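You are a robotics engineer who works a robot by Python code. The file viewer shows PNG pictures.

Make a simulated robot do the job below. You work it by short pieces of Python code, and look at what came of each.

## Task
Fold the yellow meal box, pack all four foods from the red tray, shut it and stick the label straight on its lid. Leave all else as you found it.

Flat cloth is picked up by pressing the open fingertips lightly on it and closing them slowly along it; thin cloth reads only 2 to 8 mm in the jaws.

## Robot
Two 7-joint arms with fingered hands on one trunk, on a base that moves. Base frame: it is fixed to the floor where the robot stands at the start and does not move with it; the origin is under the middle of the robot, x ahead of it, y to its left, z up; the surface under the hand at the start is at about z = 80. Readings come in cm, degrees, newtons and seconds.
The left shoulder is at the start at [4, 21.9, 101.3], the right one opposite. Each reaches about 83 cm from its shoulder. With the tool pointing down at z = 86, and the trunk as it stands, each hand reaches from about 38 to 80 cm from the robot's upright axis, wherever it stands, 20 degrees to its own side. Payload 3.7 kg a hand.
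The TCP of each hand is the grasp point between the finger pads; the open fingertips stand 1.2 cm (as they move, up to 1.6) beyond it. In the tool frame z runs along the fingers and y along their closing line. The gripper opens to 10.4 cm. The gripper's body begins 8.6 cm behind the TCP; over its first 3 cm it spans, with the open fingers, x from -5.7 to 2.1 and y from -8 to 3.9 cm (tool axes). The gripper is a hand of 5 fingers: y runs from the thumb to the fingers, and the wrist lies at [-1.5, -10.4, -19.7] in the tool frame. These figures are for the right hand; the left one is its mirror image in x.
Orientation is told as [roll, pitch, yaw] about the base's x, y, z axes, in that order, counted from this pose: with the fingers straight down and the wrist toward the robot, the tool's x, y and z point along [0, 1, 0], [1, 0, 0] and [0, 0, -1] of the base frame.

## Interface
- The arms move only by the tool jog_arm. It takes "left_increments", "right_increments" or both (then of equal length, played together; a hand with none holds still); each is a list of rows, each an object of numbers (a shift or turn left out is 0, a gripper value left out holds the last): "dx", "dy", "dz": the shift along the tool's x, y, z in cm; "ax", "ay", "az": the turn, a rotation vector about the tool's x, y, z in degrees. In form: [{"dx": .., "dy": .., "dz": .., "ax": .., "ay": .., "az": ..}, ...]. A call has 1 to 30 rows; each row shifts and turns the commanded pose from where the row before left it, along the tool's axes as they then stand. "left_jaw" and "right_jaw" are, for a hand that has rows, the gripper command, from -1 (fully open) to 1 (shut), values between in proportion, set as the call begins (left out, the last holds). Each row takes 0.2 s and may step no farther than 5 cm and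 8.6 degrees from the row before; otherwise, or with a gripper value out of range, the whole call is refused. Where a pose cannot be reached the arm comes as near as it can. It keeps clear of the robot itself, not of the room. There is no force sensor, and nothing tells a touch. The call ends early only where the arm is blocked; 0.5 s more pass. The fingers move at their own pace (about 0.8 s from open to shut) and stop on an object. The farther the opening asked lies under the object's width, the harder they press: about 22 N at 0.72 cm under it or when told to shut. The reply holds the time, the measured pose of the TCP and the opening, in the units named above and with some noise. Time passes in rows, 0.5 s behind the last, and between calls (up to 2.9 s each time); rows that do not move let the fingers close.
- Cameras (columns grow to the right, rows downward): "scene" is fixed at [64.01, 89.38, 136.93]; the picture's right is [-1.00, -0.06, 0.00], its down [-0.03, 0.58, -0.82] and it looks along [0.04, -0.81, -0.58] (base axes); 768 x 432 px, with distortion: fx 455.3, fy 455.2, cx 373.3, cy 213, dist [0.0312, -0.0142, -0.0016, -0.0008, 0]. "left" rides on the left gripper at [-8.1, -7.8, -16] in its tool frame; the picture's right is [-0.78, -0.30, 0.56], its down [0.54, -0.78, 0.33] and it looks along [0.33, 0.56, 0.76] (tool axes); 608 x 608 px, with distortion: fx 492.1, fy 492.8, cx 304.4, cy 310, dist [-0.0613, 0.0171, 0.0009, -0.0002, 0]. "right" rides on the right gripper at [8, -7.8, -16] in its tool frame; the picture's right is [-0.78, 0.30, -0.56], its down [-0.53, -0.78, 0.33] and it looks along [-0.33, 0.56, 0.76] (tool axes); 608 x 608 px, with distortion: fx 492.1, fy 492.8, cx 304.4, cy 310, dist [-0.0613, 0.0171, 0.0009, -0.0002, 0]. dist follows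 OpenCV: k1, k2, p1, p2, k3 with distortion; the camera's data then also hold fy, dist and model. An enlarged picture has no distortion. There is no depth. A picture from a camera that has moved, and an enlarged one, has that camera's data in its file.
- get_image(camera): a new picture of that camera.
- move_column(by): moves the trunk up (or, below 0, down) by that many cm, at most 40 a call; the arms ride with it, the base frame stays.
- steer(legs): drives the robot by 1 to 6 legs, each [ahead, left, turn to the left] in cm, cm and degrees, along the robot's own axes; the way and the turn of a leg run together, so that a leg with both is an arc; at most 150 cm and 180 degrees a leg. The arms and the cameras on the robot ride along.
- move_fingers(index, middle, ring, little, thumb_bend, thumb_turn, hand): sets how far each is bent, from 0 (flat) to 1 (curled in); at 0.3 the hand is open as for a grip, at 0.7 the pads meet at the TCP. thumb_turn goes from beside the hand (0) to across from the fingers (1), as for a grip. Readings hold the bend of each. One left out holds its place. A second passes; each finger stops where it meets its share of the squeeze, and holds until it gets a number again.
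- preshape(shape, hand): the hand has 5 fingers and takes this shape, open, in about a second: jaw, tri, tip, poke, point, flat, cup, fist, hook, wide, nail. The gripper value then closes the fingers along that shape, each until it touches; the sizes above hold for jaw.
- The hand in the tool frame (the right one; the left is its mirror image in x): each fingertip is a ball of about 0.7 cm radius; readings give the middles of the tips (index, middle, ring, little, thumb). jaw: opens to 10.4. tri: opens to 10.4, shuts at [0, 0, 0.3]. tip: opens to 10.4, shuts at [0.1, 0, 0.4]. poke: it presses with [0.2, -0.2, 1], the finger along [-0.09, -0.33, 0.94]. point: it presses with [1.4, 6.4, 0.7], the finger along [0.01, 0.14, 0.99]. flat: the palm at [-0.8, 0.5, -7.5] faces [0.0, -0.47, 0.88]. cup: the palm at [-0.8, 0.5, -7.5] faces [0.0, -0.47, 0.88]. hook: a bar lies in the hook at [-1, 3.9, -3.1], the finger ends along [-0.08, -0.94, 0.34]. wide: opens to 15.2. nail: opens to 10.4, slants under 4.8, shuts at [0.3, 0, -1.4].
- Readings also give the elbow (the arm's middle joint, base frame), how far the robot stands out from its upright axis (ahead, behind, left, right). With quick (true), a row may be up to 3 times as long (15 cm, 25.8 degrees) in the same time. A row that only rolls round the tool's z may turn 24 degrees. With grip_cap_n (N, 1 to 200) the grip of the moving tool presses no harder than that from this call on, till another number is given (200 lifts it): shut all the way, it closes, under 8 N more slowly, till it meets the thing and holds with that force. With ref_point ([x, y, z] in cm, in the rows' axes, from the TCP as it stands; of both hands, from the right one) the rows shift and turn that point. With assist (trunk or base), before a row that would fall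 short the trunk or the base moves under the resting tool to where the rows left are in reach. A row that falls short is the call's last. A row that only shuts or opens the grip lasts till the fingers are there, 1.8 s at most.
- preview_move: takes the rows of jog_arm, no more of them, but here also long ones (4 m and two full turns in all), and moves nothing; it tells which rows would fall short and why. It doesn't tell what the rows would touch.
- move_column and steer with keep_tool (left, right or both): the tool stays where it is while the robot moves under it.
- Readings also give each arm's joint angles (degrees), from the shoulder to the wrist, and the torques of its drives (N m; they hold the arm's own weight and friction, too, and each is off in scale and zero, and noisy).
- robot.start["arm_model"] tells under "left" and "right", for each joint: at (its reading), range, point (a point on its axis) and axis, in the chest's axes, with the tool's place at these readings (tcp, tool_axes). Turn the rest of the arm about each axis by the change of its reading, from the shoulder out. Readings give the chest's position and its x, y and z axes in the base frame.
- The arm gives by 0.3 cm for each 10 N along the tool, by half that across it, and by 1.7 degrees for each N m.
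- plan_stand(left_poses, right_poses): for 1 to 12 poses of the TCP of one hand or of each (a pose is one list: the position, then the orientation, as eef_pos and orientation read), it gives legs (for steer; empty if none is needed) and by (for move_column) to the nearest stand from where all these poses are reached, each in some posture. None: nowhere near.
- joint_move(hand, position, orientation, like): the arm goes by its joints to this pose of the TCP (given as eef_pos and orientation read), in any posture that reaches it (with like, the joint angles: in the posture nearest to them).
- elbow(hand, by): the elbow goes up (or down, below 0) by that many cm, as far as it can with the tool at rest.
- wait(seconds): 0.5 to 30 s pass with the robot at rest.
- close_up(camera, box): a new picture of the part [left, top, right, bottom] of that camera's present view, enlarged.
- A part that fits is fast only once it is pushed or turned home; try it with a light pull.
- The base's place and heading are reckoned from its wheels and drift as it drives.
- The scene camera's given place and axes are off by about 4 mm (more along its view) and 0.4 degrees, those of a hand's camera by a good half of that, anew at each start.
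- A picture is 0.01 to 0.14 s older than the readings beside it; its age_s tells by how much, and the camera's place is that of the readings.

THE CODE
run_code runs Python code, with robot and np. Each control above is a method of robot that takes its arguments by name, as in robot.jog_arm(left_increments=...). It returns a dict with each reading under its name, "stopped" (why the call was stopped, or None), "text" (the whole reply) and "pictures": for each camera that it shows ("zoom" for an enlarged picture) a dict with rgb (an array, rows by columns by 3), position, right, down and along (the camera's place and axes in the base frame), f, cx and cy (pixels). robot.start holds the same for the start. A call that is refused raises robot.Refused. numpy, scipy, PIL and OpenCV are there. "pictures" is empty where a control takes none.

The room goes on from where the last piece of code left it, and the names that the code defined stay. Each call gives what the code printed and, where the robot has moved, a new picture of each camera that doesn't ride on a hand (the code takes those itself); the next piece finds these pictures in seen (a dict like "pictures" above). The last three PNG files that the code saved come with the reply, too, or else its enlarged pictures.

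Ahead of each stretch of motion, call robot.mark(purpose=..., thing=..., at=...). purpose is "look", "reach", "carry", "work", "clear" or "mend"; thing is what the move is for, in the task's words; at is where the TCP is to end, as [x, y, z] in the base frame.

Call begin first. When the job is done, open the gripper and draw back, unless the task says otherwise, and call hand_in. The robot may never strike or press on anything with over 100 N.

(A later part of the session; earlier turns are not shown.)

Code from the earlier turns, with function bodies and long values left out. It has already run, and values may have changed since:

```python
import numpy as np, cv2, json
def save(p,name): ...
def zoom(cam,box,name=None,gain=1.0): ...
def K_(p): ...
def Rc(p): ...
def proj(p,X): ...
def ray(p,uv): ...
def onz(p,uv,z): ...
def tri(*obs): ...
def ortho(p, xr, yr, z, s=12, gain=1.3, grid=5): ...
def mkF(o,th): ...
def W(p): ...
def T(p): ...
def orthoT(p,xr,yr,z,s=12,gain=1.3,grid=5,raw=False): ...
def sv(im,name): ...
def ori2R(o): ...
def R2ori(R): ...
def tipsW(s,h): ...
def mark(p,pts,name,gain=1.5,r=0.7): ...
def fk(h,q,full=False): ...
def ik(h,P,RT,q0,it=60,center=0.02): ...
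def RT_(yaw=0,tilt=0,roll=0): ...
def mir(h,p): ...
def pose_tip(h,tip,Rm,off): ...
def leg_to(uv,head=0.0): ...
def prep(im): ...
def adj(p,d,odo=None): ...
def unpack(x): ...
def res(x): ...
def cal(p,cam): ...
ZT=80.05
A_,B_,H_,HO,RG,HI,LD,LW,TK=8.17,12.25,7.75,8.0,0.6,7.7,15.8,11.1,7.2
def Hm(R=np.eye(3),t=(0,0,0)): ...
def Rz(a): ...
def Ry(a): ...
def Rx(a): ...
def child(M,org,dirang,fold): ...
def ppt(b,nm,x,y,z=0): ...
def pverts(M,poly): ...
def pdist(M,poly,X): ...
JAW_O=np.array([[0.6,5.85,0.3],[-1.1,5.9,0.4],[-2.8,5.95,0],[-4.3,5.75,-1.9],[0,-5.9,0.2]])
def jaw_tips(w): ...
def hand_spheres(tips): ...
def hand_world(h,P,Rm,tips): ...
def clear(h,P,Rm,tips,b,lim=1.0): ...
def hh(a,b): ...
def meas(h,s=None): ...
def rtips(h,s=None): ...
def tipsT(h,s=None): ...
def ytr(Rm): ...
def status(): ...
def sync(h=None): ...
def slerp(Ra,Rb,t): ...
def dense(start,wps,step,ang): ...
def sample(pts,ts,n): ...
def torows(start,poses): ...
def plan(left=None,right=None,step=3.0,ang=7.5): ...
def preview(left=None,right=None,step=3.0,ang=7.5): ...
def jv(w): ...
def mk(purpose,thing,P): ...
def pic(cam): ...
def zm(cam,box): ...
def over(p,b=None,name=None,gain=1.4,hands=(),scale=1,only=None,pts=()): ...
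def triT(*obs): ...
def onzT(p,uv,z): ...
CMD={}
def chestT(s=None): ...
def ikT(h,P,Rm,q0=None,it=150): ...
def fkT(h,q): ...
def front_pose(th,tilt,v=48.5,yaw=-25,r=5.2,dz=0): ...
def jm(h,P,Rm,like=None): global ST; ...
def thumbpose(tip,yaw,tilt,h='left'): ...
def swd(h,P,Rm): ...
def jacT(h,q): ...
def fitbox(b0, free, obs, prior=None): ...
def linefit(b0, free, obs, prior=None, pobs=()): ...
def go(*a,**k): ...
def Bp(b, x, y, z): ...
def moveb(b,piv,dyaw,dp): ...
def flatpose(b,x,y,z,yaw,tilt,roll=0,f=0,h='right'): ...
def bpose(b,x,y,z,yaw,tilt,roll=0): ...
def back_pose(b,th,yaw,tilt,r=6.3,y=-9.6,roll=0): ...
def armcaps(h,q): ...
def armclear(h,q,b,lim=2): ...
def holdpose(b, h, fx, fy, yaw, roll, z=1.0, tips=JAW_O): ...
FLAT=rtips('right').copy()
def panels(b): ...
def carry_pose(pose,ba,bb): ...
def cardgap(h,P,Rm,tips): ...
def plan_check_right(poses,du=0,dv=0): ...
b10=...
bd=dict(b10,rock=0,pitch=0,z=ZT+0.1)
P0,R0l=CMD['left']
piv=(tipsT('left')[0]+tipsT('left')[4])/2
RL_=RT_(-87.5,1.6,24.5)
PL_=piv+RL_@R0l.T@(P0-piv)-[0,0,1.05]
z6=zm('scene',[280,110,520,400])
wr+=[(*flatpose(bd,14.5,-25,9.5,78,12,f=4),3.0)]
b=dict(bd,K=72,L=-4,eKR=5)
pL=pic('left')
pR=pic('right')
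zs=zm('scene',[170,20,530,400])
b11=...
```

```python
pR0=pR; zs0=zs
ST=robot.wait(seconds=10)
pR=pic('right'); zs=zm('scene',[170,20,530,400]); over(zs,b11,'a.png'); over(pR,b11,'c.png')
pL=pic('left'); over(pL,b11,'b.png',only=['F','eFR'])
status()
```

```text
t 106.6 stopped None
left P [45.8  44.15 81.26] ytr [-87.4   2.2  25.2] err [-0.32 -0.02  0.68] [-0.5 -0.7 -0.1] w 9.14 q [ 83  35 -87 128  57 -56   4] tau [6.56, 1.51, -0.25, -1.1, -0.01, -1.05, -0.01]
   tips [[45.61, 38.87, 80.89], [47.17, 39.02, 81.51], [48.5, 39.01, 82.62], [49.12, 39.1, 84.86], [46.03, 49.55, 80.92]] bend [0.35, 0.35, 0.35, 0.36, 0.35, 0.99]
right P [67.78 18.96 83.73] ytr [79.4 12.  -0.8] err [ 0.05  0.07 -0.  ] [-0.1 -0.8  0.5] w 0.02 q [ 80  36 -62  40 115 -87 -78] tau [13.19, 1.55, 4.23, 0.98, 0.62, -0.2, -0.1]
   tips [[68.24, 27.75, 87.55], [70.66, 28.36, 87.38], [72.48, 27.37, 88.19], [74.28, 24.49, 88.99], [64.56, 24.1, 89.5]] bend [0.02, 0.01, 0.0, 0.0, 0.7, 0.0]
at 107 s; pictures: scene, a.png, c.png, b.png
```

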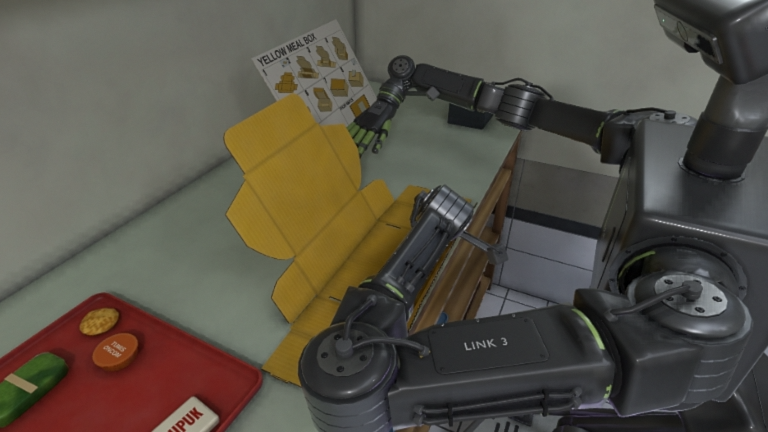

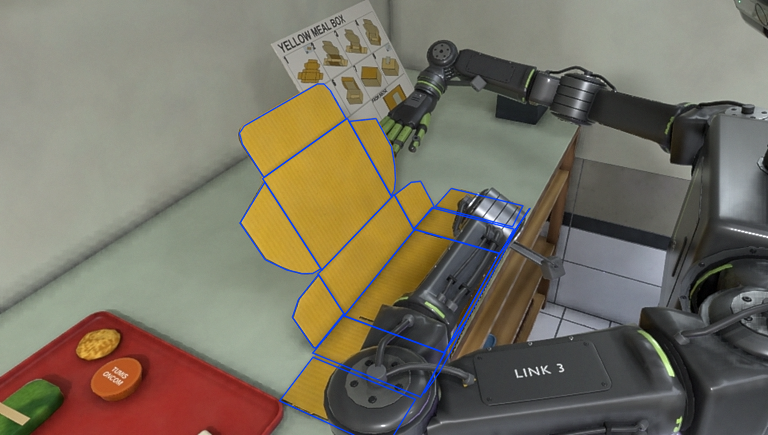

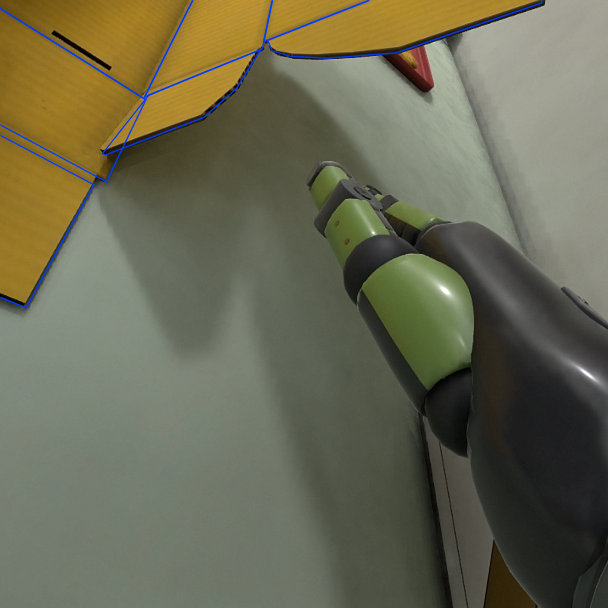

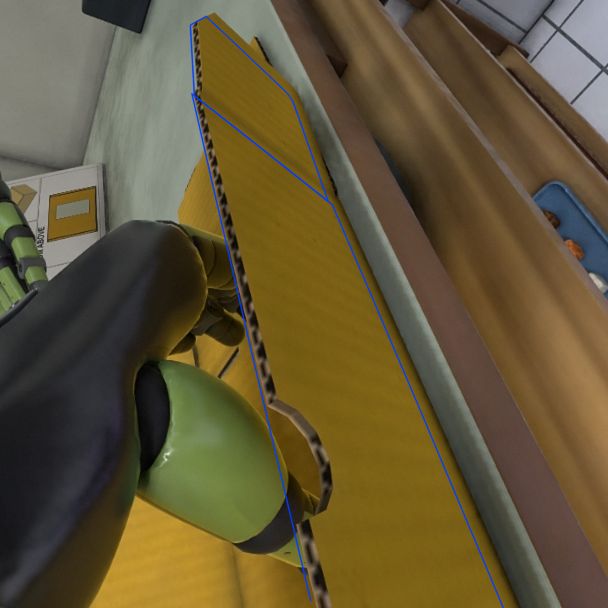

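```python
bd=dict(b11)
wr=[(*flatpose(bd,14.3,-12,7.0,79,16,f=4),3.0),(*back_pose(bd,56,80,17,r=8.6,y=-9.0),2.0)]+[(*back_pose(bd,th,yaw,tilt,r=r,y=-9.0),1.5) for th,yaw,tilt,r in [(75,82,17,8.6),(95,84,16,8.6),(115,85,16,8.5),(135,85,15,8.3)]]+[(*back_pose(bd,152,85,14,r=8.0,y=-9.0),0.9)]
print([clear('right',P,Rm,FLAT,bd,0.8) for P,Rm in plan(None,wr)['right'][:7]])
mk('work','yellow meal box',wr[-1][0])
go([(CMD['left'][0]-[0,0,0.15],CMD['left'][1])],wr)
pRa=pic('right'); over(pRa,dict(bd,K=140,L=-14,eKR=-8),'a.png')
for i in range(3):
    ST=robot.wait(seconds=5); print(ST['clock'],meas('right')[0],tipsT('right')[4],ST['right_joint torques'])
pR=pic('right'); over(pR,dict(bd,K=140,L=-14,eKR=-8),'c.png')
```

```text
[{}, {}, {}, {'dR': ('thumb_m', 0.7)}, {'dR': ('palm', 0.3)}, {'L': ('thumb_m', 0.5), 'dR': ('palm', -0.2)}, {'K': ('thumb_tip', 0.0), 'eKR': ('thumb_m', 0.6), 'L': ('thumb_m', -0.5), 'dR': ('palm', -1.3)}]
t 110.5 stopped None
left P [45.92 44.1  81.18] ytr [-87.5   2.8  25.3] err [-0.2  -0.07  0.75] [-1.  -0.8 -0.5] w 9.05 q [ 83  35 -87 128  57 -55   4] tau [6.05, 0.74, -0.8, -2.19, 0.05, -0.94, 0.01]
   tips [[45.74, 38.94, 80.83], [47.25, 38.95, 81.48], [48.59, 38.94, 82.59], [49.2, 39.05, 84.83], [46.24, 49.61, 81.01]] bend [0.35, 0.35, 0.35, 0.36, 0.35, 1.0]
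right P [55.4  35.04 79.41] ytr [84.8 15.4  0.8] err [ 0.2  -0.19  0.68] [ 1.5  0.6 -0.4] w 0.02 q [ 65  46 -64  92 112 -62 -52] tau [5.55, 0.66, 1.18, 3.05, -0.16, -1.93, -0.99]
   tips [[55.08, 43.5, 83.93], [57.46, 44.42, 83.6], [59.38, 43.56, 84.32], [61.46, 40.82, 84.9], [52.72, 39.8, 85.96]] bend [0.01, 0.01, 0.0, 0.0, 0.72, 0.0]
115.5 [55.68 35.36 79.46] [52.54 40.11 85.56] [5.18, 2.26, -0.29, 3.64, -0.26, -3.4, -1.53]
120.5 [55.44 35.23 79.28] [52.32 39.9  85.53] [5.21, 1.91, 0.34, 3.32, -0.29, -2.62, -1.33]
125.5 [55.6  35.31 79.32] [52.38 40.03 85.45] [5.62, 2.02, 0.39, 3.33, -0.13, -3.24, -1.47]
at 126 s; pictures: scene, a.png, c.png
```

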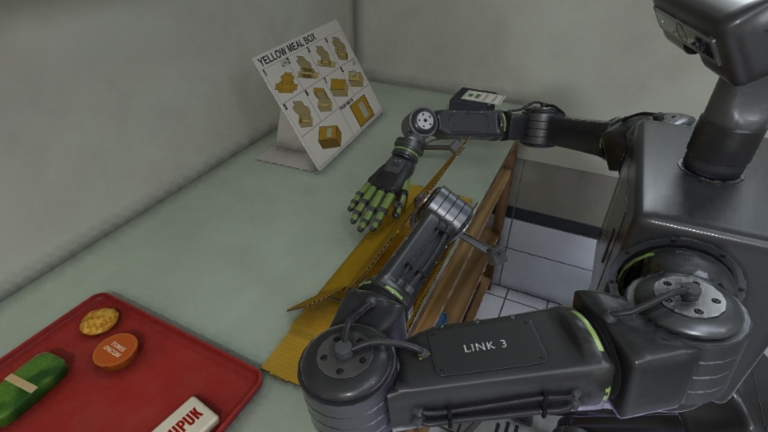

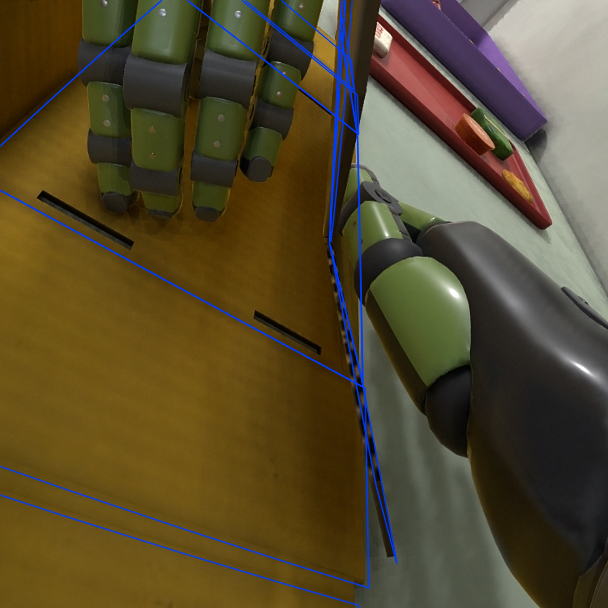

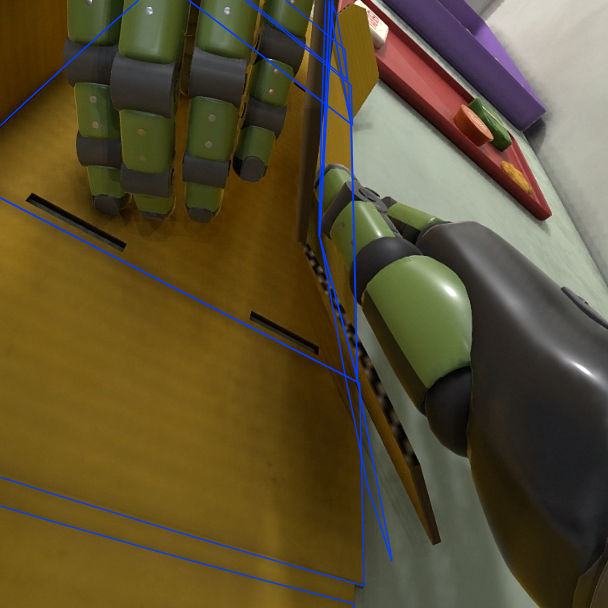

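```python
ST=robot.wait(seconds=8); print(ST['clock'],meas('right')[0],tipsT('right')[4],ST['right_joint torques'])
pR=pic('right'); over(pR,dict(bd,K=143,L=-18,eKR=-25),'b.png')
wr=[(*back_pose(bd,th,yaw,tilt,r=r,y=-9.0),1.8) for th,yaw,tilt,r in [(130,85,15,8.4),(105,85,16,8.8),(80,85,17,9.2),(58,84,17,9.5)]]
wr+=[(*flatpose(bd,15.5,-25,10.5,82,12,f=4),3.0)]
print([ (clear('right',P,Rm,FLAT,dict(bd,K=72,eKR=-12),0.8),swd('right',P,Rm),cardgap('right',P,Rm,FLAT)) for P,Rm in plan(None,wr)['right'][-7:]])
mk('clear','yellow meal box',wr[-1][0])
go(None,wr)
b=dict(bd,K=72,L=-4,eKR=-10)
pL=pic('left'); pR=pic('right'); over(pR,b,'c.png'); zs=zm('scene',[170,20,530,400]); over(zs,b,'a.png')
```

```text
133.5 [55.61 35.29 79.28] [52.4  39.98 85.33] [5.82, 1.71, 0.16, 3.64, -0.09, -3.34, -1.43]
[({}, 57.0, 11.2), ({}, 57.5, 10.4), ({}, 58.0, 9.7), ({}, 58.6, 9.1), ({}, 59.3, 8.6), ({}, 60.2, 7.3), ({}, 61.1, 6.8)]
t 136.8 stopped None
left P [45.97 44.07 81.15] ytr [-87.4   2.8  25.4] err [-0.16 -0.1   0.72] [-1.  -0.9 -0.4] w 9.08 q [ 83  35 -87 128  57 -55   4] tau [5.93, 0.79, -0.91, -1.43, 0.12, -1.28, 0.06]
   tips [[45.91, 38.75, 80.83], [47.31, 38.93, 81.45], [48.64, 38.92, 82.57], [49.25, 39.03, 84.8], [46.27, 49.59, 80.98]] bend [0.35, 0.35, 0.35, 0.36, 0.35, 1.0]
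right P [68.91 18.91 84.75] ytr [82.5 12.2 -0.8] err [-0.04  0.02  0.02] [ 0.1 -0.8  0.3] w 0.02 q [ 85  29 -62  23 114 -94 -86] tau [14.17, 0.4, 2.68, 1.76, 0.55, -0.26, 0.02]
   tips [[68.81, 27.75, 88.84], [71.27, 28.44, 88.43], [73.14, 27.55, 89.24], [75.1, 24.76, 90.03], [65.43, 24.0, 90.54]] bend [0.01, 0.01, 0.0, 0.0, 0.7, 0.0]
at 137 s; pictures: scene, b.png, c.png, a.png
```

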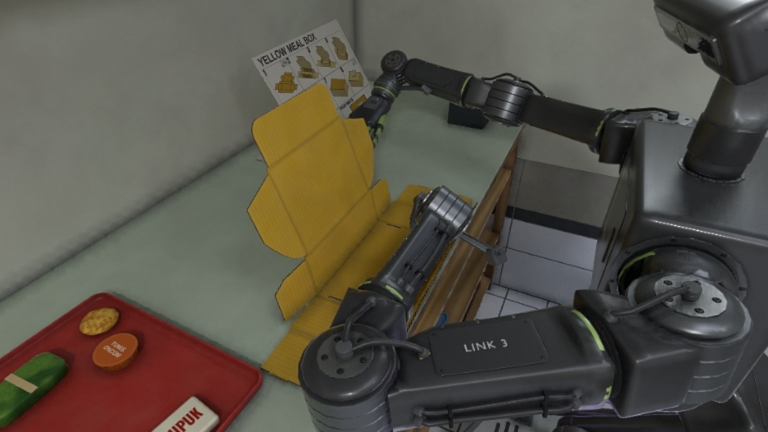

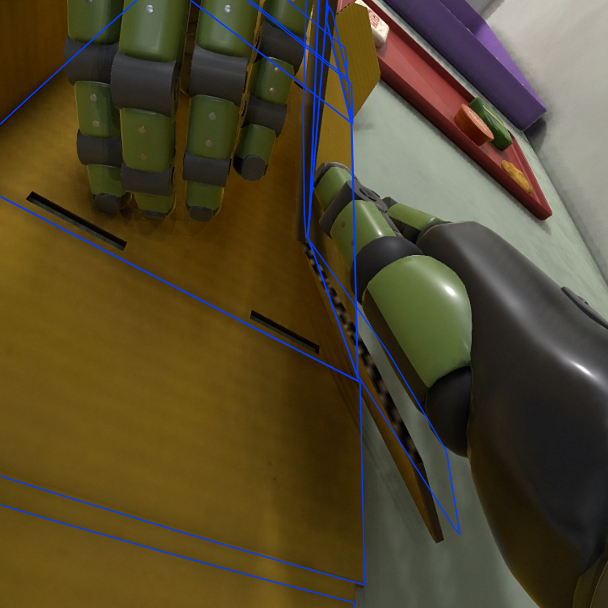

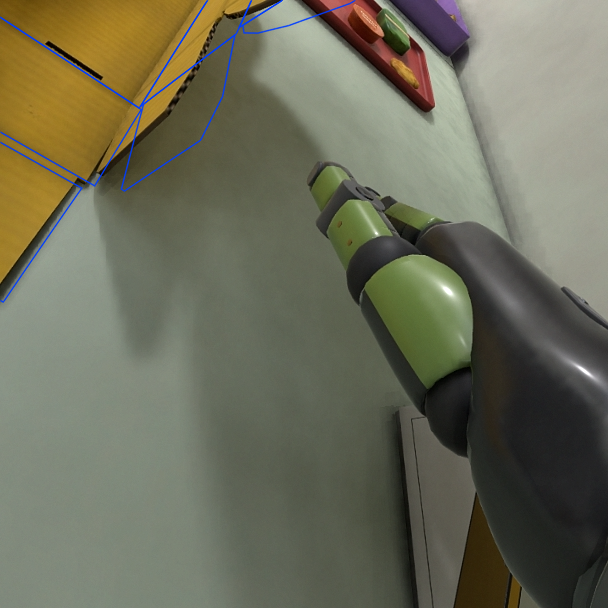

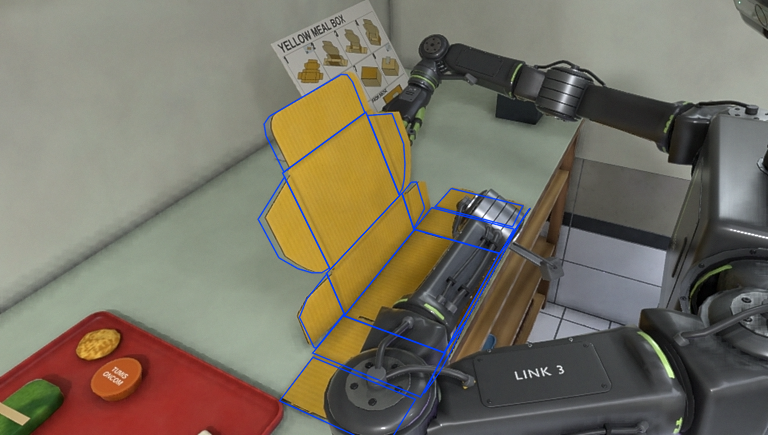

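```python
b12=linefit(dict(bd,K=74,L=-4,eKR=0,eKL=-3),['K','L','eKR','eKL','dR','dL','u','v','yaw'],[],pobs=[
 (pR,'floor',2.65,-11.68,(47,44)),(pR,'floor',5.9,-11.68,(102,77)),(pR,'K',H_,-12.05,(221,14)),(pR,'eKR',7.75,6.1,(168,111)),(pR,'eKR',7.75,.65,(100,174)),
 (zs,'iL',HI,-7.6,(282,400)),(zs,'dL',7,-12.8,(264,218)),(zs,'dL',7,-6.9,(277,254)),(zs,'eKL',7.75,-6.1,(297,315)),(zs,'dR',7,12.8,(399,112)),(zs,'L',LD,LW,(289,174))],prior=dict(L=8,dR=5,dL=5))
over(zs,b12,'a.png'); over(pR,b12,'c.png')
```

```text
{'K': 77.3, 'L': -8.8, 'eKR': -2.79, 'eKL': -9.48, 'dR': 1.58, 'dL': -4.45, 'u': 49.62, 'v': 48.69, 'yaw': -0.05} res cm [ 0.05 -0.05 -0.07  0.06 -0.03  0.23 -0.01  0.01 -0.02  0.03 -0.09 -0.   -0.18  0.09  0.76  0.44 -0.    0.01 -0.    0.07  0.05 -0.26]
at 137 s; pictures: a.png, c.png
```

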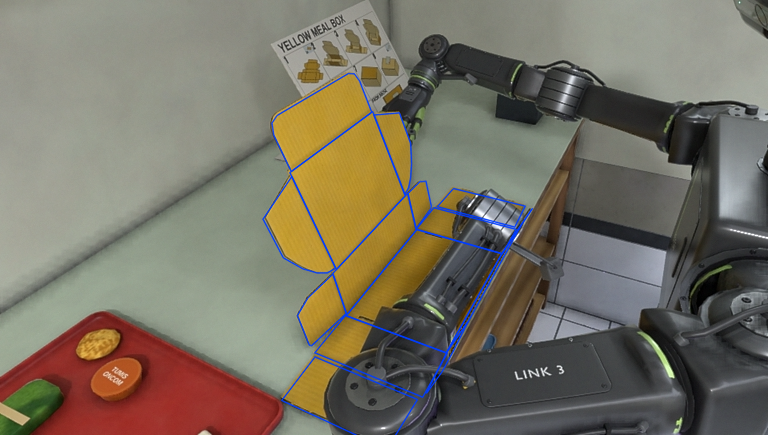

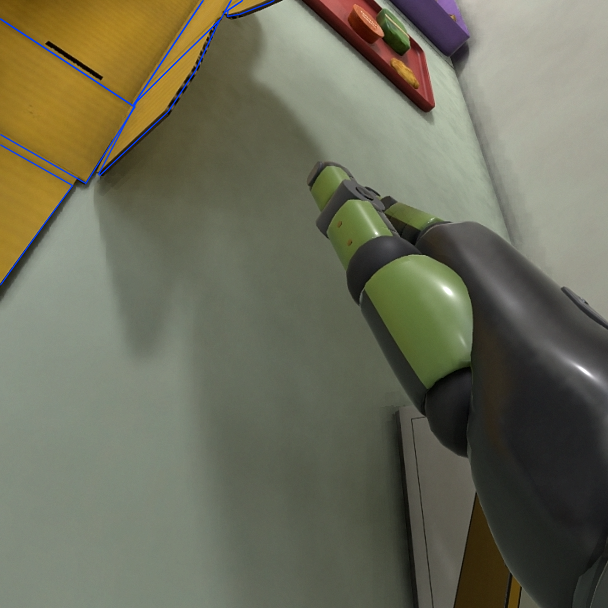

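```python
bd=dict(b12,F=69,eFL=-2,eFR=-3)
HP=holdpose(bd,'left',-3.5,-5.6,-87.3,0,z=1.55)
wl=[(CMD['left'][0]+[0,0,1.6],CMD['left'][1],1.0),(*HP,2.0)]
print([clear('left',P,Rm,JAW_O,bd,0.8) for P,Rm in plan(wl)['left']])
for d in [3,4,4.4]: print(d,clear('left',HP[0]-[d,0,0],HP[1],JAW_O,bd,1))
mk('reach','yellow meal box',HP[0])
go(wl,None)
ST=robot.preshape(shape='jaw',hand='right'); print(rtips('right'))
zs=zm('scene',[170,20,530,400]); over(zs,bd,'a.png'); pL=pic('left'); over(pL,bd,'b.png')
```

```text
[{'floor': ('thumb_tip', 0.1), 'table': ('thumb_tip', 0.3)}, {'floor': ('thumb_tip', 0.7)}, {'floor': ('thumb_tip', 0.6)}, {'floor': ('thumb_tip', 0.6)}, {'floor': ('middle_tip', 0.6), 'table': ('middle_tip', 0.8)}]
3 {'floor': ('middle_tip', 0.6), 'table': ('middle_tip', 0.8)}
4 {'floor': ('middle_tip', 0.6), 'F': ('thumb_tip', 0.3), 'table': ('middle_tip', 0.8)}
4.4 {'floor': ('middle_tip', 0.6), 'F': ('thumb_tip', -0.0), 'table': ('middle_tip', 0.8)}
t 138.3 stopped None
left P [46.48 48.93 81.61] ytr [-87.6   1.1   0. ] err [ 0.04 -0.04 -0.24] [-0.6 -0.  -0.2] w 9.03 q [ 84  41 -83 113  98 -58 -19] tau [13.19, -0.4, 6.86, 1.35, 0.1, 0.7, 0.09]
   tips [[46.1, 43.73, 81.32], [47.83, 43.79, 81.26], [49.51, 43.78, 81.69], [51.02, 43.88, 83.45], [46.22, 54.19, 81.2]] bend [0.35, 0.35, 0.35, 0.36, 0.35, 0.98]
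right P [68.96 18.86 84.74] ytr [82.5 12.2 -0.8] err [ 0.01 -0.03  0.01] [ 0.1 -0.8  0.3] w 0.02 q [ 85  29 -62  24 114 -93 -86] tau [13.46, 1.48, 2.99, 1.69, 0.64, -0.33, 0.0]
   tips [[68.9, 27.77, 88.84], [71.32, 28.39, 88.42], [73.18, 27.5, 89.23], [75.14, 24.72, 90.02], [65.47, 23.96, 90.53]] bend [0.01, 0.01, 0.0, 0.0, 0.7, 0.0]
[[ 0.51  6.17  0.2 ]
 [-1.11  5.96  0.3 ]
 [-2.85  6.35 -0.02]
 [-4.43  5.86 -2.07]
 [ 0.93 -5.12  0.45]]
at 140 s; pictures: scene, a.png, b.png
```

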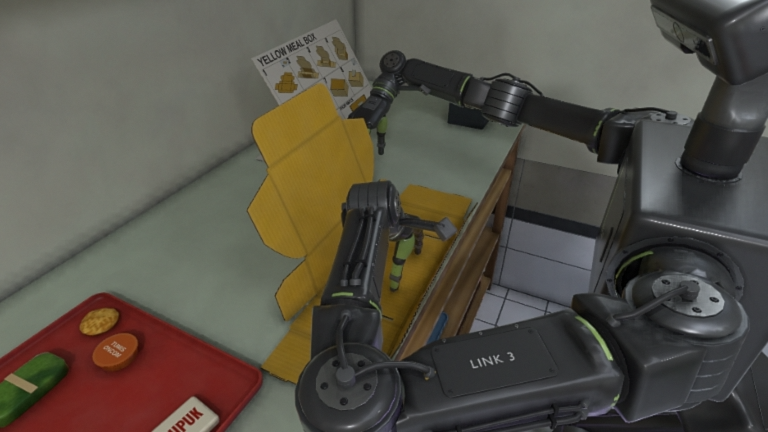

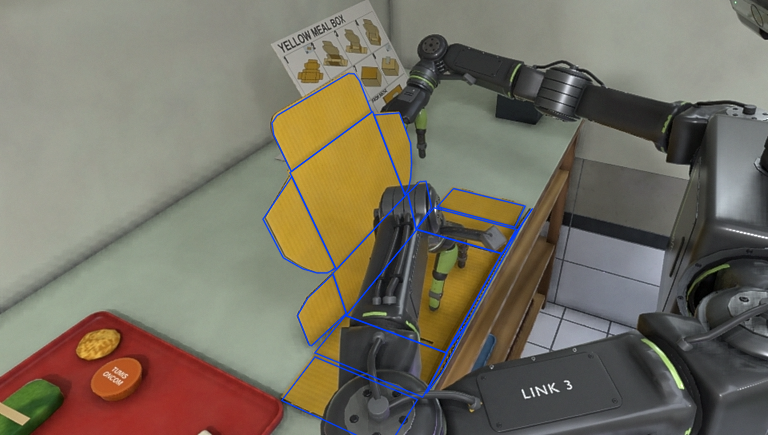

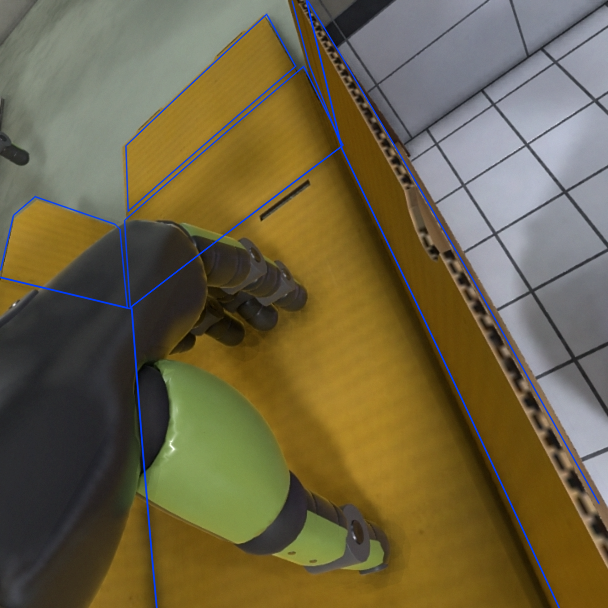

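```python
mk('carry','yellow meal box',CMD['left'][0]-[8.5,0,0])
ST=robot.steer(legs=[[-8.5,0,0]]); print(ST['robot x, y, heading'],ST['stopped'],T(ST['chest position']))
sync(); status()
bd=dict(bd,u=45.35)
zs=zm('scene',[170,20,530,400]); over(zs,bd,'a.png'); pL=pic('left'); over(pL,bd,'b.png'); pR=pic('right'); over(pR,bd,'c.png')
```

```text
[16.94, 42.46, -23.4] None [ -1.42  45.88 101.28]
t 142.6 stopped None
left P [38.14 48.93 81.68] ytr [-87.3   1.    0.1] err [0. 0. 0.] [0. 0. 0.] w 9.0 q [ 84  41 -83 113  98 -58 -18] tau [12.42, 0.11, 6.95, 0.91, 0.19, 0.72, 0.04]
   tips [[37.78, 43.73, 81.38], [39.51, 43.8, 81.32], [41.19, 43.8, 81.76], [42.7, 43.9, 83.52], [37.85, 54.19, 81.28]] bend [0.35, 0.35, 0.35, 0.36, 0.35, 0.98]
right P [60.55 19.09 84.67] ytr [82.5 12.2 -0.8] err [0. 0. 0.] [0. 0. 0.] w 9.98 q [ 85  29 -62  24 114 -93 -86] tau [13.71, 0.4, 3.18, 1.73, 0.64, -0.31, -0.11]
   tips [[60.66, 24.96, 85.69], [62.4, 24.78, 85.65], [63.96, 24.59, 85.96], [65.32, 23.55, 87.61], [59.88, 13.36, 83.26]] bend [0.3, 0.3, 0.3, 0.32, 0.32, 0.97]
at 143 s; pictures: scene, a.png, b.png, c.png
```

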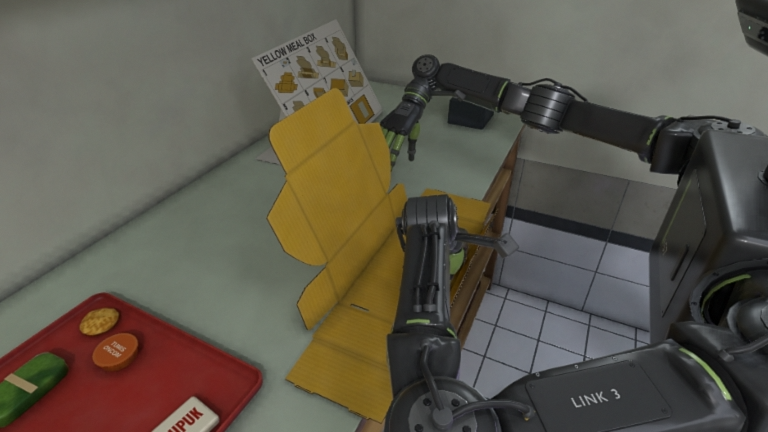

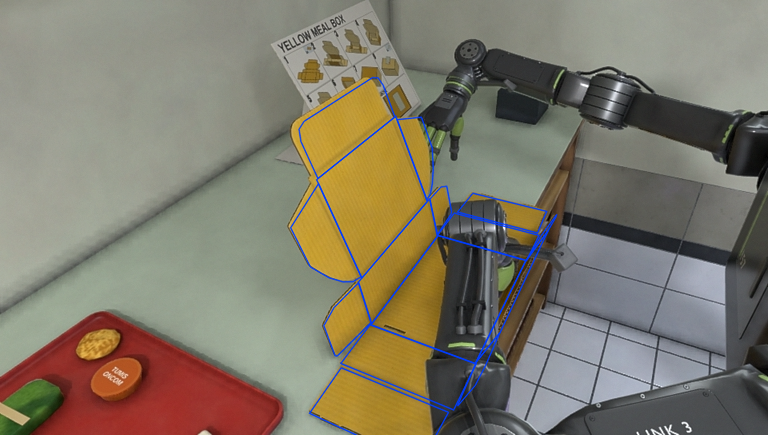

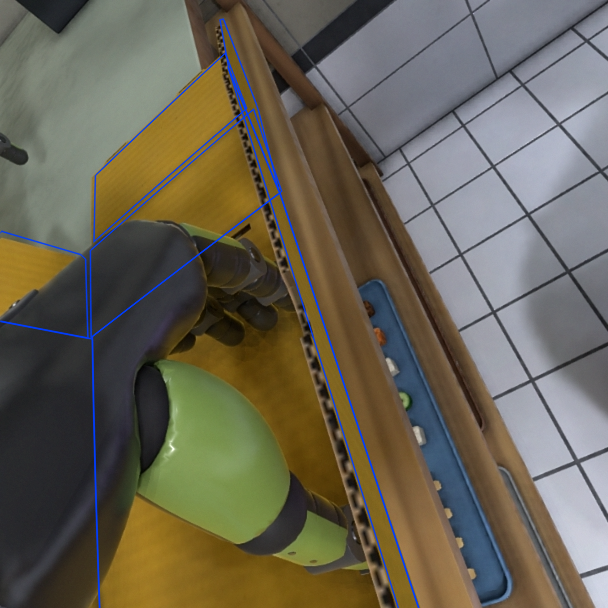

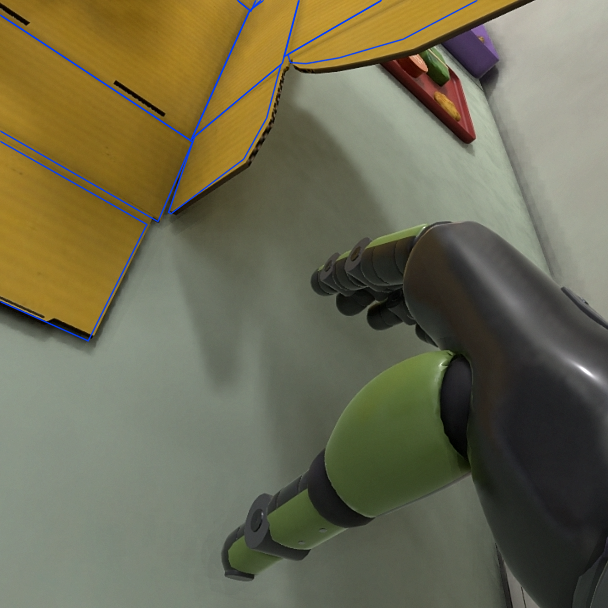

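```python
bd=linefit(dict(bd,K=76),['K','L','u','v','yaw','eKR'],[],pobs=[(pR,'floor',2.65,-11.68,(116,83)),(pR,'floor',5.9,-11.68,(164,113)),(pR,'K',H_,-12.05,(289,62)),(pR,'eKR',7.75,6.1,(248,165)),(pR,'eKR',7.75,.65,(172,212)),(pR,'iR',HI,7.6,(90,338)),(pL,'iR',HI,7.6,(94,176)),(zs,'iL',HI,-7.6,(309,413))],prior=dict(L=0.5))
def sgn_ear(nm): return {'eFL':1,'eFR':-1,'eKL':-1,'eKR':1}[nm]
def push_pose(h,b,nm,ang,f,rho,t,yaw,tilt,roll=0,tips=JAW_O,extra=0.0):
    # finger f at (rho,t) of panel nm; slid along the panel's normal until the hand just touches its outer face
    bb=dict(b,**{nm:ang}); M,poly=panels(bb)[nm]; Rm=RT_(b['yaw']+yaw,tilt,roll); n=-M[:3,2]
    P=(M@np.array([rho,t,0,1]))[:3]+n*6-Rm@mir(h,tips[f])
    for i in range(60):
        X,r,N=hand_world(h,P,Rm,tips); d=pdist(M,poly,X)-r; k=d.argmin()
        if d[k]<0.02 or (P+Rm@mir(h,tips[f])-M[:3,3])@n<0.8: break
        P=P-n*min(d[k],(P+Rm@mir(h,tips[f])-M[:3,3])@n-0.79)
    l=(X[k]-M[:3,3])@M[:3,:3]
    return P-n*extra,Rm,(N[k],round(l[0],1),round(l[1],1))
HL=holdpose(bd,'left',0.3,-1.3,-90,0,z=0.25)
print(HL[0],clear('left',HL[0]+[0,0,.7],HL[1],JAW_O,dict(bd,K=92),2))
def show(h,items,other):
    q=None
    for lab,P,Rm,b,tips in items:
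        q,e=ikT(h,P,Rm,q)
        print(lab,P,swd(h,P,Rm),np.round(q).astype(int),round(e,1),clear(h,P,Rm,tips,b,1.2),armclear(h,q,b,1),hh(other,(h,P,Rm,tips)))
ear=[(-3,0,6.7,4.6,80,14),(15,0,6.6,4.6,82,14),(35,0,6.5,4.4,85,12),(55,0,6.4,4.2,88,12),(75,0,6.6,3.9,88,12),(95,1,5.6,3.5,82,12),(115,1,5.6,3.1,68,12),(130,1,5.6,2.8,57,12),(145,1,5.6,2.5,46,12)]
it=[]
for e,f,rho,t,yaw,tilt in ear:
    P,Rm,info=push_pose('right',bd,'eKR',e,f,rho,t,yaw,tilt); it.append(((e,info),P,Rm,dict(bd,eKR=e),JAW_O))
show('right',it,('left',HL[0]+[0,0,.7],HL[1],JAW_O))
```

```text
{'K': 75.04, 'L': -8.8, 'u': 45.41, 'v': 48.79, 'yaw': 0.03, 'eKR': -2.75} res cm [-0.1  -0.04 -0.1   0.08 -0.13  0.3   0.02 -0.14  0.04  0.05  0.04  0.05  0.02  0.04 -0.08  0.06]
[46.31 53.34 80.55] {'floor': ('middle_tip', -0.0), 'K': ('little_p', 1.4), 'L': ('palm', 1.0), 'dL': ('wrist', 1.0), 'oL': ('thumb_tip', 1.1), 'table': ('middle_tip', 0.2)}
(-3, ('index_m', np.float64(7.5), np.float64(6.0))) [56.36 24.38 82.94] 54.8 [ 73  41 -58  60 114 -79 -66] 0.0 {'eKR': ('index_m', 0.0), 'table': ('thumb_tip', 0.5)} {} (16.8, 'little_m', 'index_tip')
(15, ('index_m', np.float64(7.6), np.float64(6.0))) [54.23 24.23 83.56] 53.3 [ 71  44 -56  66 115 -80 -65] 0.0 {'eKR': ('index_m', -0.0), 'table': ('thumb_tip', 1.1)} {} (16.3, 'little_m', 'index_tip')
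(35, ('index_m', np.float64(7.6), np.float64(5.8))) [52.04 25.01 84.22] 51.6 [ 71  45 -55  72 114 -82 -62] 0.0 {'eKR': ('index_m', 0.0)} {} (15.1, 'little_m', 'index_tip')
(55, ('index_tip', np.float64(6.4), np.float64(4.2))) [50.45 26.62 84.52] 50.4 [ 70  45 -55  77 114 -82 -61] 0.0 {'eKR': ('index_tip', 0.0)} {} (13.5, 'little_m', 'index_tip')
(75, ('index_tip', np.float64(6.6), np.float64(3.9))) [49.03 28.46 84.59] 48.6 [ 69  46 -54  82 113 -80 -57] 0.0 {'eKR': ('index_tip', 0.0)} {} (11.6, 'little_m', 'middle_tip')
(95, ('index_tip', np.float64(7.3), np.float64(3.1))) [47.13 30.77 84.15] 44.8 [ 66  49 -55  93 109 -71 -46] 0.0 {'eKR': ('index_tip', 0.0)} {} (9.6, 'little_m', 'middle_tip')
(115, ('middle_tip', np.float64(5.6), np.float64(3.1))) [45.94 33.37 83.71] 39.8 [ 65  52 -58 106  96 -59 -22] 0.0 {'eKR': ('middle_tip', -0.0)} {} (7.2, 'middle_m', 'index_tip')
(130, ('ring_tip', np.float64(4.0), np.float64(3.6))) [45.51 35.36 83.27] 36.6 [ 66  52 -61 114  80 -55   0] 0.0 {'eKR': ('ring_tip', 0.0), 'oR': ('thumb_tip', 0.9), 'table': ('thumb_tip', 1.1)} {} (5.6, 'ring_m', 'index_tip')
(145, ('ring_tip', np.float64(4.0), np.float64(3.2))) [45.5  37.32 82.76] 34.3 [ 66  49 -64 119  63 -58  22] 0.0 {'eKR': ('ring_tip', -0.0), 'oR': ('thumb_tip', 0.3), 'table': ('thumb_tip', 0.5)} {} (4.1, 'ring_m', 'index_tip')
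at 143 s; pictures: none, as the robot has not moved
```

```python
ear=[(-3,0,6.3,4.4,84,10),(15,0,6.3,4.4,86,10),(35,0,6.3,4.3,88,9),(55,0,6.3,4.2,88,8),(75,0,6.4,3.9,88,7),(95,0,6.6,3.5,80,6),(115,0,6.6,3.1,62,5),(133,0,6.6,2.8,45,4),(150,0,6.6,2.5,30,3)]
it=[];earp=[]
for e,f,rho,t,yaw,tilt in ear:
    P,Rm,info=push_pose('right',bd,'eKR',e,f,rho,t,yaw,tilt); it.append(((e,info[0]),P,Rm,dict(bd,eKR=e),JAW_O)); earp.append((P,Rm))
show('right',it,('left',HL[0]+[0,0,.7],HL[1],JAW_O))
pre=(earp[0][0]+[1.3,0,0],earp[0][1])
wl=[(CMD['left'][0]+[1.5,0.5,0.6],CMD['left'][1],1.5),(HL[0]+[0,0,1.7],HL[1],2.5),(*HL,0.7)]
mk('reach','yellow meal box',HL[0])
go(wl,[pre],lj=-1)
pR=pic('right'); over(pR,bd,'c.png'); pL=pic('left'); over(pL,bd,'b.png')
```

```text
(-3, 'index_m') [57.   24.72 83.07] 56.2 [ 77  37 -61  54 112 -84 -69] 0.0 {'eKR': ('index_m', 0.0), 'table': ('thumb_tip', 1.0)} {} (16.5, 'little_m', 'index_tip')
(15, 'index_m') [54.63 24.46 83.76] 54.4 [ 75  40 -59  62 113 -85 -67] 0.0 {'eKR': ('index_m', 0.0)} {} (16.0, 'little_m', 'index_tip')
(35, 'index_m') [52.42 25.15 84.4 ] 52.5 [ 74  43 -58  69 113 -85 -64] 0.0 {'eKR': ('index_m', 0.0)} {} (14.9, 'little_m', 'index_tip')
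(55, 'index_tip') [50.53 26.62 84.9 ] 50.3 [ 73  45 -58  77 112 -83 -59] 0.0 {'eKR': ('index_tip', -0.0)} {} (13.4, 'little_m', 'index_tip')
(75, 'index_tip') [49.22 28.45 85.05] 48.6 [ 73  45 -59  82 111 -81 -54] 0.0 {'eKR': ('index_tip', 0.0)} {} (11.6, 'little_m', 'middle_tip')
(95, 'index_tip') [47.65 30.66 84.93] 45.0 [ 72  48 -60  93 105 -73 -40] 0.0 {'eKR': ('index_tip', 0.0)} {} (9.6, 'little_m', 'middle_tip')
(115, 'index_tip') [46.06 33.36 84.57] 39.4 [ 73  51 -64 107  90 -64  -9] 0.0 {'eKR': ('index_tip', -0.0)} {} (7.4, 'ring_m', 'index_tip')
(133, 'index_tip') [45.4  36.09 84.13] 35.9 [ 75  48 -69 116  71 -65  22] 0.0 {'eKR': ('index_tip', -0.0)} {} (5.4, 'ring_m', 'index_tip')
(150, 'middle_tip') [45.56 38.58 83.6 ] 34.9 [ 77  41 -72 118  58 -74  46] 0.0 {'eKR': ('middle_tip', 0.0)} {} (3.9, 'little_m', 'index_m')
t 145.2 stopped None
left P [46.34 53.34 81.27] ytr [-90.4   1.5   0.5] err [ 0.03 -0.01  0.72] [-1.  -0.5 -0.4] w 9.57 q [ 82  39 -79  92 108 -65 -42] tau [8.81, 0.0, 2.34, 1.08, -0.71, 0.01, 0.03]
   tips [[45.72, 47.63, 81.11], [47.45, 47.43, 80.95], [49.06, 47.26, 81.44], [50.43, 47.7, 83.31], [46.38, 59.33, 81.02]] bend [0.31, 0.3, 0.3, 0.32, 0.36, 0.97]
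right P [58.16 24.61 83.18] ytr [84.1 10.2  0.1] err [-0.14 -0.11  0.11] [0.2 0.1 0.1] w 9.98 q [ 78  34 -61  48 113 -85 -72] tau [12.68, 2.01, 5.47, 1.38, 0.51, -0.08, -0.11]
   tips [[58.12, 30.51, 84.0], [59.87, 30.38, 83.94], [61.44, 30.24, 84.22], [62.86, 29.3, 85.88], [57.62, 18.83, 81.97]] bend [0.3, 0.3, 0.3, 0.32, 0.32, 0.97]
at 146 s; pictures: scene, c.png, b.png
```

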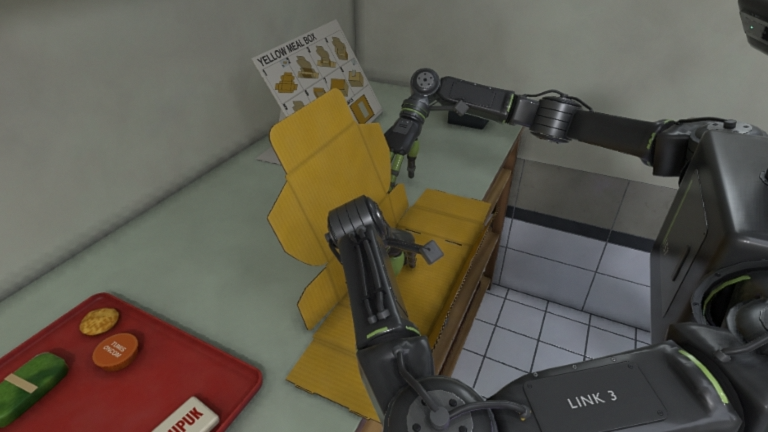

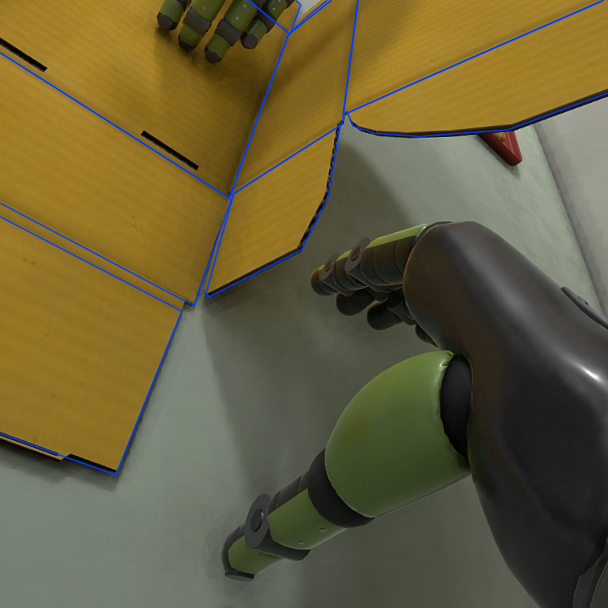

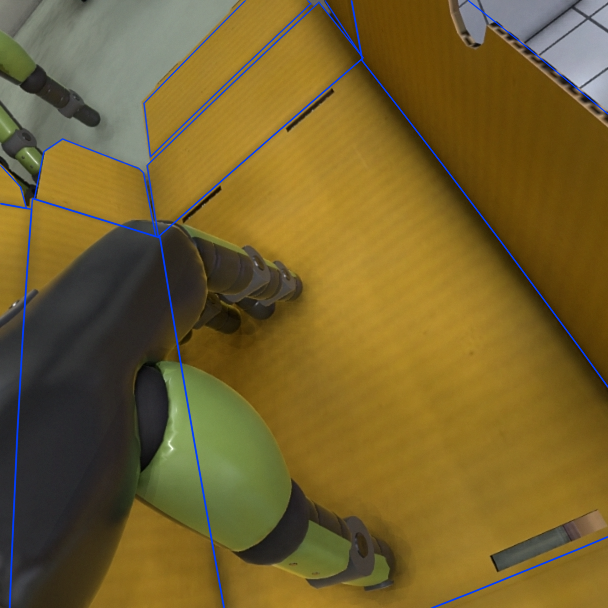

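```python
mk('work','yellow meal box',earp[-1][0])
go(None,earp[:6],step=1.6)
b=dict(bd,eKR=88)
pR=pic('right'); over(pR,b,'c.png'); pL=pic('left'); over(pL,b,'b.png'); zs=zm('scene',[260,80,520,330]); over(zs,b,'a.png')
```

```text
t 148.1 stopped None
left P [46.31 53.35 81.28] ytr [-90.4   1.6   0.5] err [0.   0.   0.73] [-1.1 -0.5 -0.4] w 9.31 q [ 82  39 -79  92 108 -66 -42] tau [9.22, -0.58, 2.38, 0.88, -0.75, 0.12, 0.07]
   tips [[45.69, 47.64, 81.13], [47.42, 47.44, 80.97], [49.04, 47.27, 81.46], [50.4, 47.71, 83.33], [46.32, 59.05, 81.03]] bend [0.31, 0.3, 0.3, 0.32, 0.38, 0.97]
right P [47.55 30.48 85.01] ytr [79.8  6.   0. ] err [-0.1  -0.18  0.08] [-0.   0.  -0.2] w 10.42 q [ 74  49 -63  94 108 -72 -40] tau [10.93, 2.04, 6.62, 0.05, 0.45, 0.26, -0.14]
   tips [[47.93, 36.4, 85.35], [49.62, 35.99, 85.34], [51.26, 35.9, 85.62], [52.62, 34.98, 87.33], [46.57, 24.68, 84.23]] bend [0.3, 0.3, 0.3, 0.32, 0.33, 0.97]
at 149 s; pictures: scene, c.png, b.png, a.png
```

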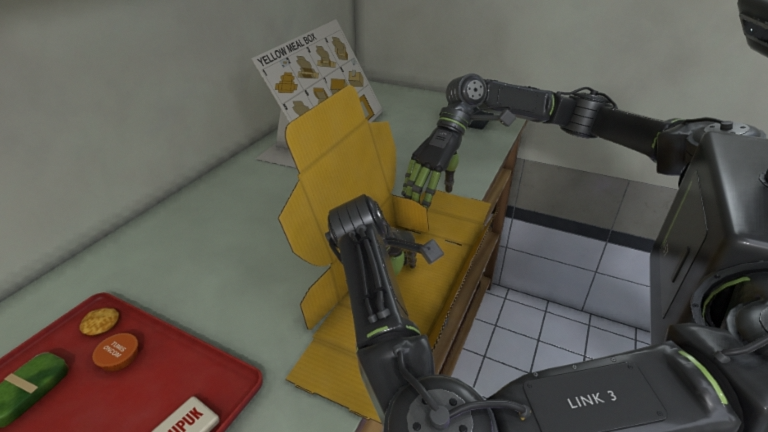

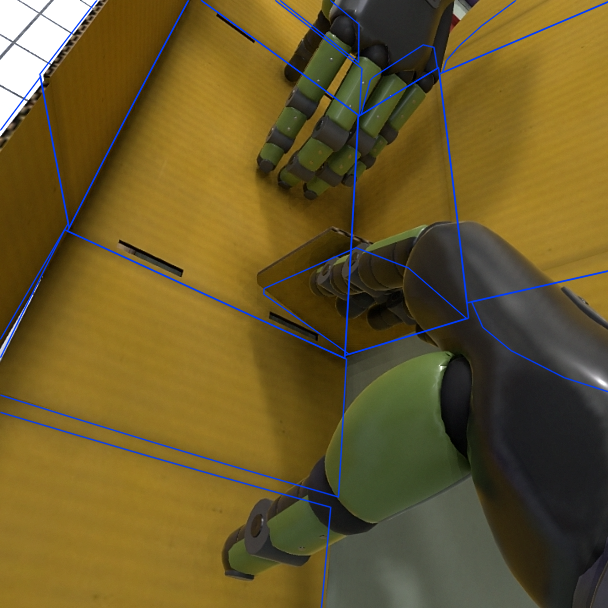

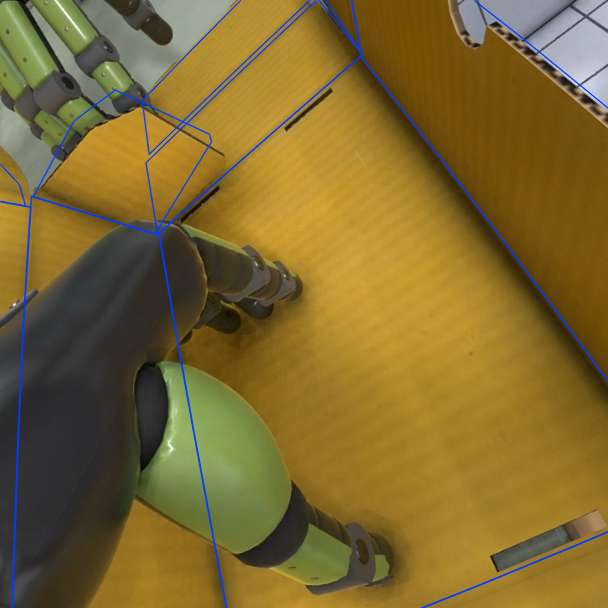

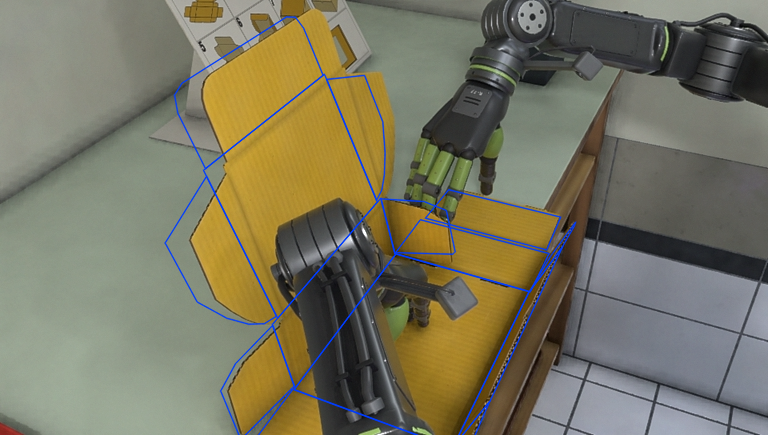

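```python
bd['K']=79
earp2=[push_pose('right',bd,'eKR',e,f,rho,t,yaw,tilt)[:2] for e,f,rho,t,yaw,tilt in ear[6:]]
go(None,earp2,step=1.4)
ST=robot.wait(seconds=8)
b=dict(bd,eKR=145)
pR=pic('right'); over(pR,b,'c.png'); pL=pic('left'); over(pL,b,'b.png'); zs=zm('scene',[260,80,520,330]); over(zs,b,'a.png'); status()
```

```text
t 153.1 stopped None
left P [46.3  53.37 81.28] ytr [-90.4   1.5   0.5] err [-0.01  0.03  0.73] [-1.  -0.5 -0.4] w 9.38 q [ 82  39 -79  92 108 -66 -42] tau [9.05, -0.29, 2.5, 0.73, -0.66, 0.24, 0.01]
   tips [[45.68, 47.67, 81.12], [47.41, 47.47, 80.96], [49.02, 47.3, 81.45], [50.39, 47.74, 83.32], [46.31, 58.95, 80.95]] bend [0.31, 0.3, 0.3, 0.32, 0.38, 0.97]
right P [45.27 38.41 83.44] ytr [30.3  3.2 -0.1] err [-0.05 -0.17  0.07] [ 0.  -0.2  0.3] w 10.36 q [ 78  42 -73 119  58 -73  46] tau [9.77, 1.24, 6.35, -0.28, -0.51, 0.31, -0.18]
   tips [[49.93, 41.97, 83.45], [51.01, 40.49, 83.38], [51.83, 39.12, 83.76], [52.09, 37.51, 85.64], [40.2, 35.37, 82.95]] bend [0.3, 0.29, 0.3, 0.31, 0.3, 0.97]
t 161.2 stopped None
left P [46.32 53.37 81.27] ytr [-90.4   1.5   0.5] err [0.01 0.03 0.72] [-1.  -0.5 -0.4] w 9.25 q [ 82  39 -79  92 108 -66 -42] tau [9.72, -0.22, 2.48, 0.89, -0.68, 0.12, 0.01]
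   tips [[45.7, 47.67, 81.11], [47.43, 47.47, 80.95], [49.05, 47.3, 81.44], [50.41, 47.74, 83.31], [46.37, 59.01, 81.03]] bend [0.31, 0.3, 0.3, 0.32, 0.38, 0.97]
right P [45.28 38.39 83.41] ytr [30.2  3.  -0.1] err [-0.04 -0.19  0.04] [-0.1 -0.1  0.2] w 10.19 q [ 78  42 -73 119  58 -73  46] tau [9.77, 0.54, 6.34, -0.7, -0.55, 0.22, -0.12]
   tips [[50.02, 41.9, 83.4], [51.02, 40.46, 83.33], [51.84, 39.1, 83.71], [52.16, 37.46, 85.61], [40.2, 35.36, 82.94]] bend [0.31, 0.3, 0.3, 0.31, 0.3, 0.97]
at 162 s; pictures: scene, c.png, b.png, a.png
```

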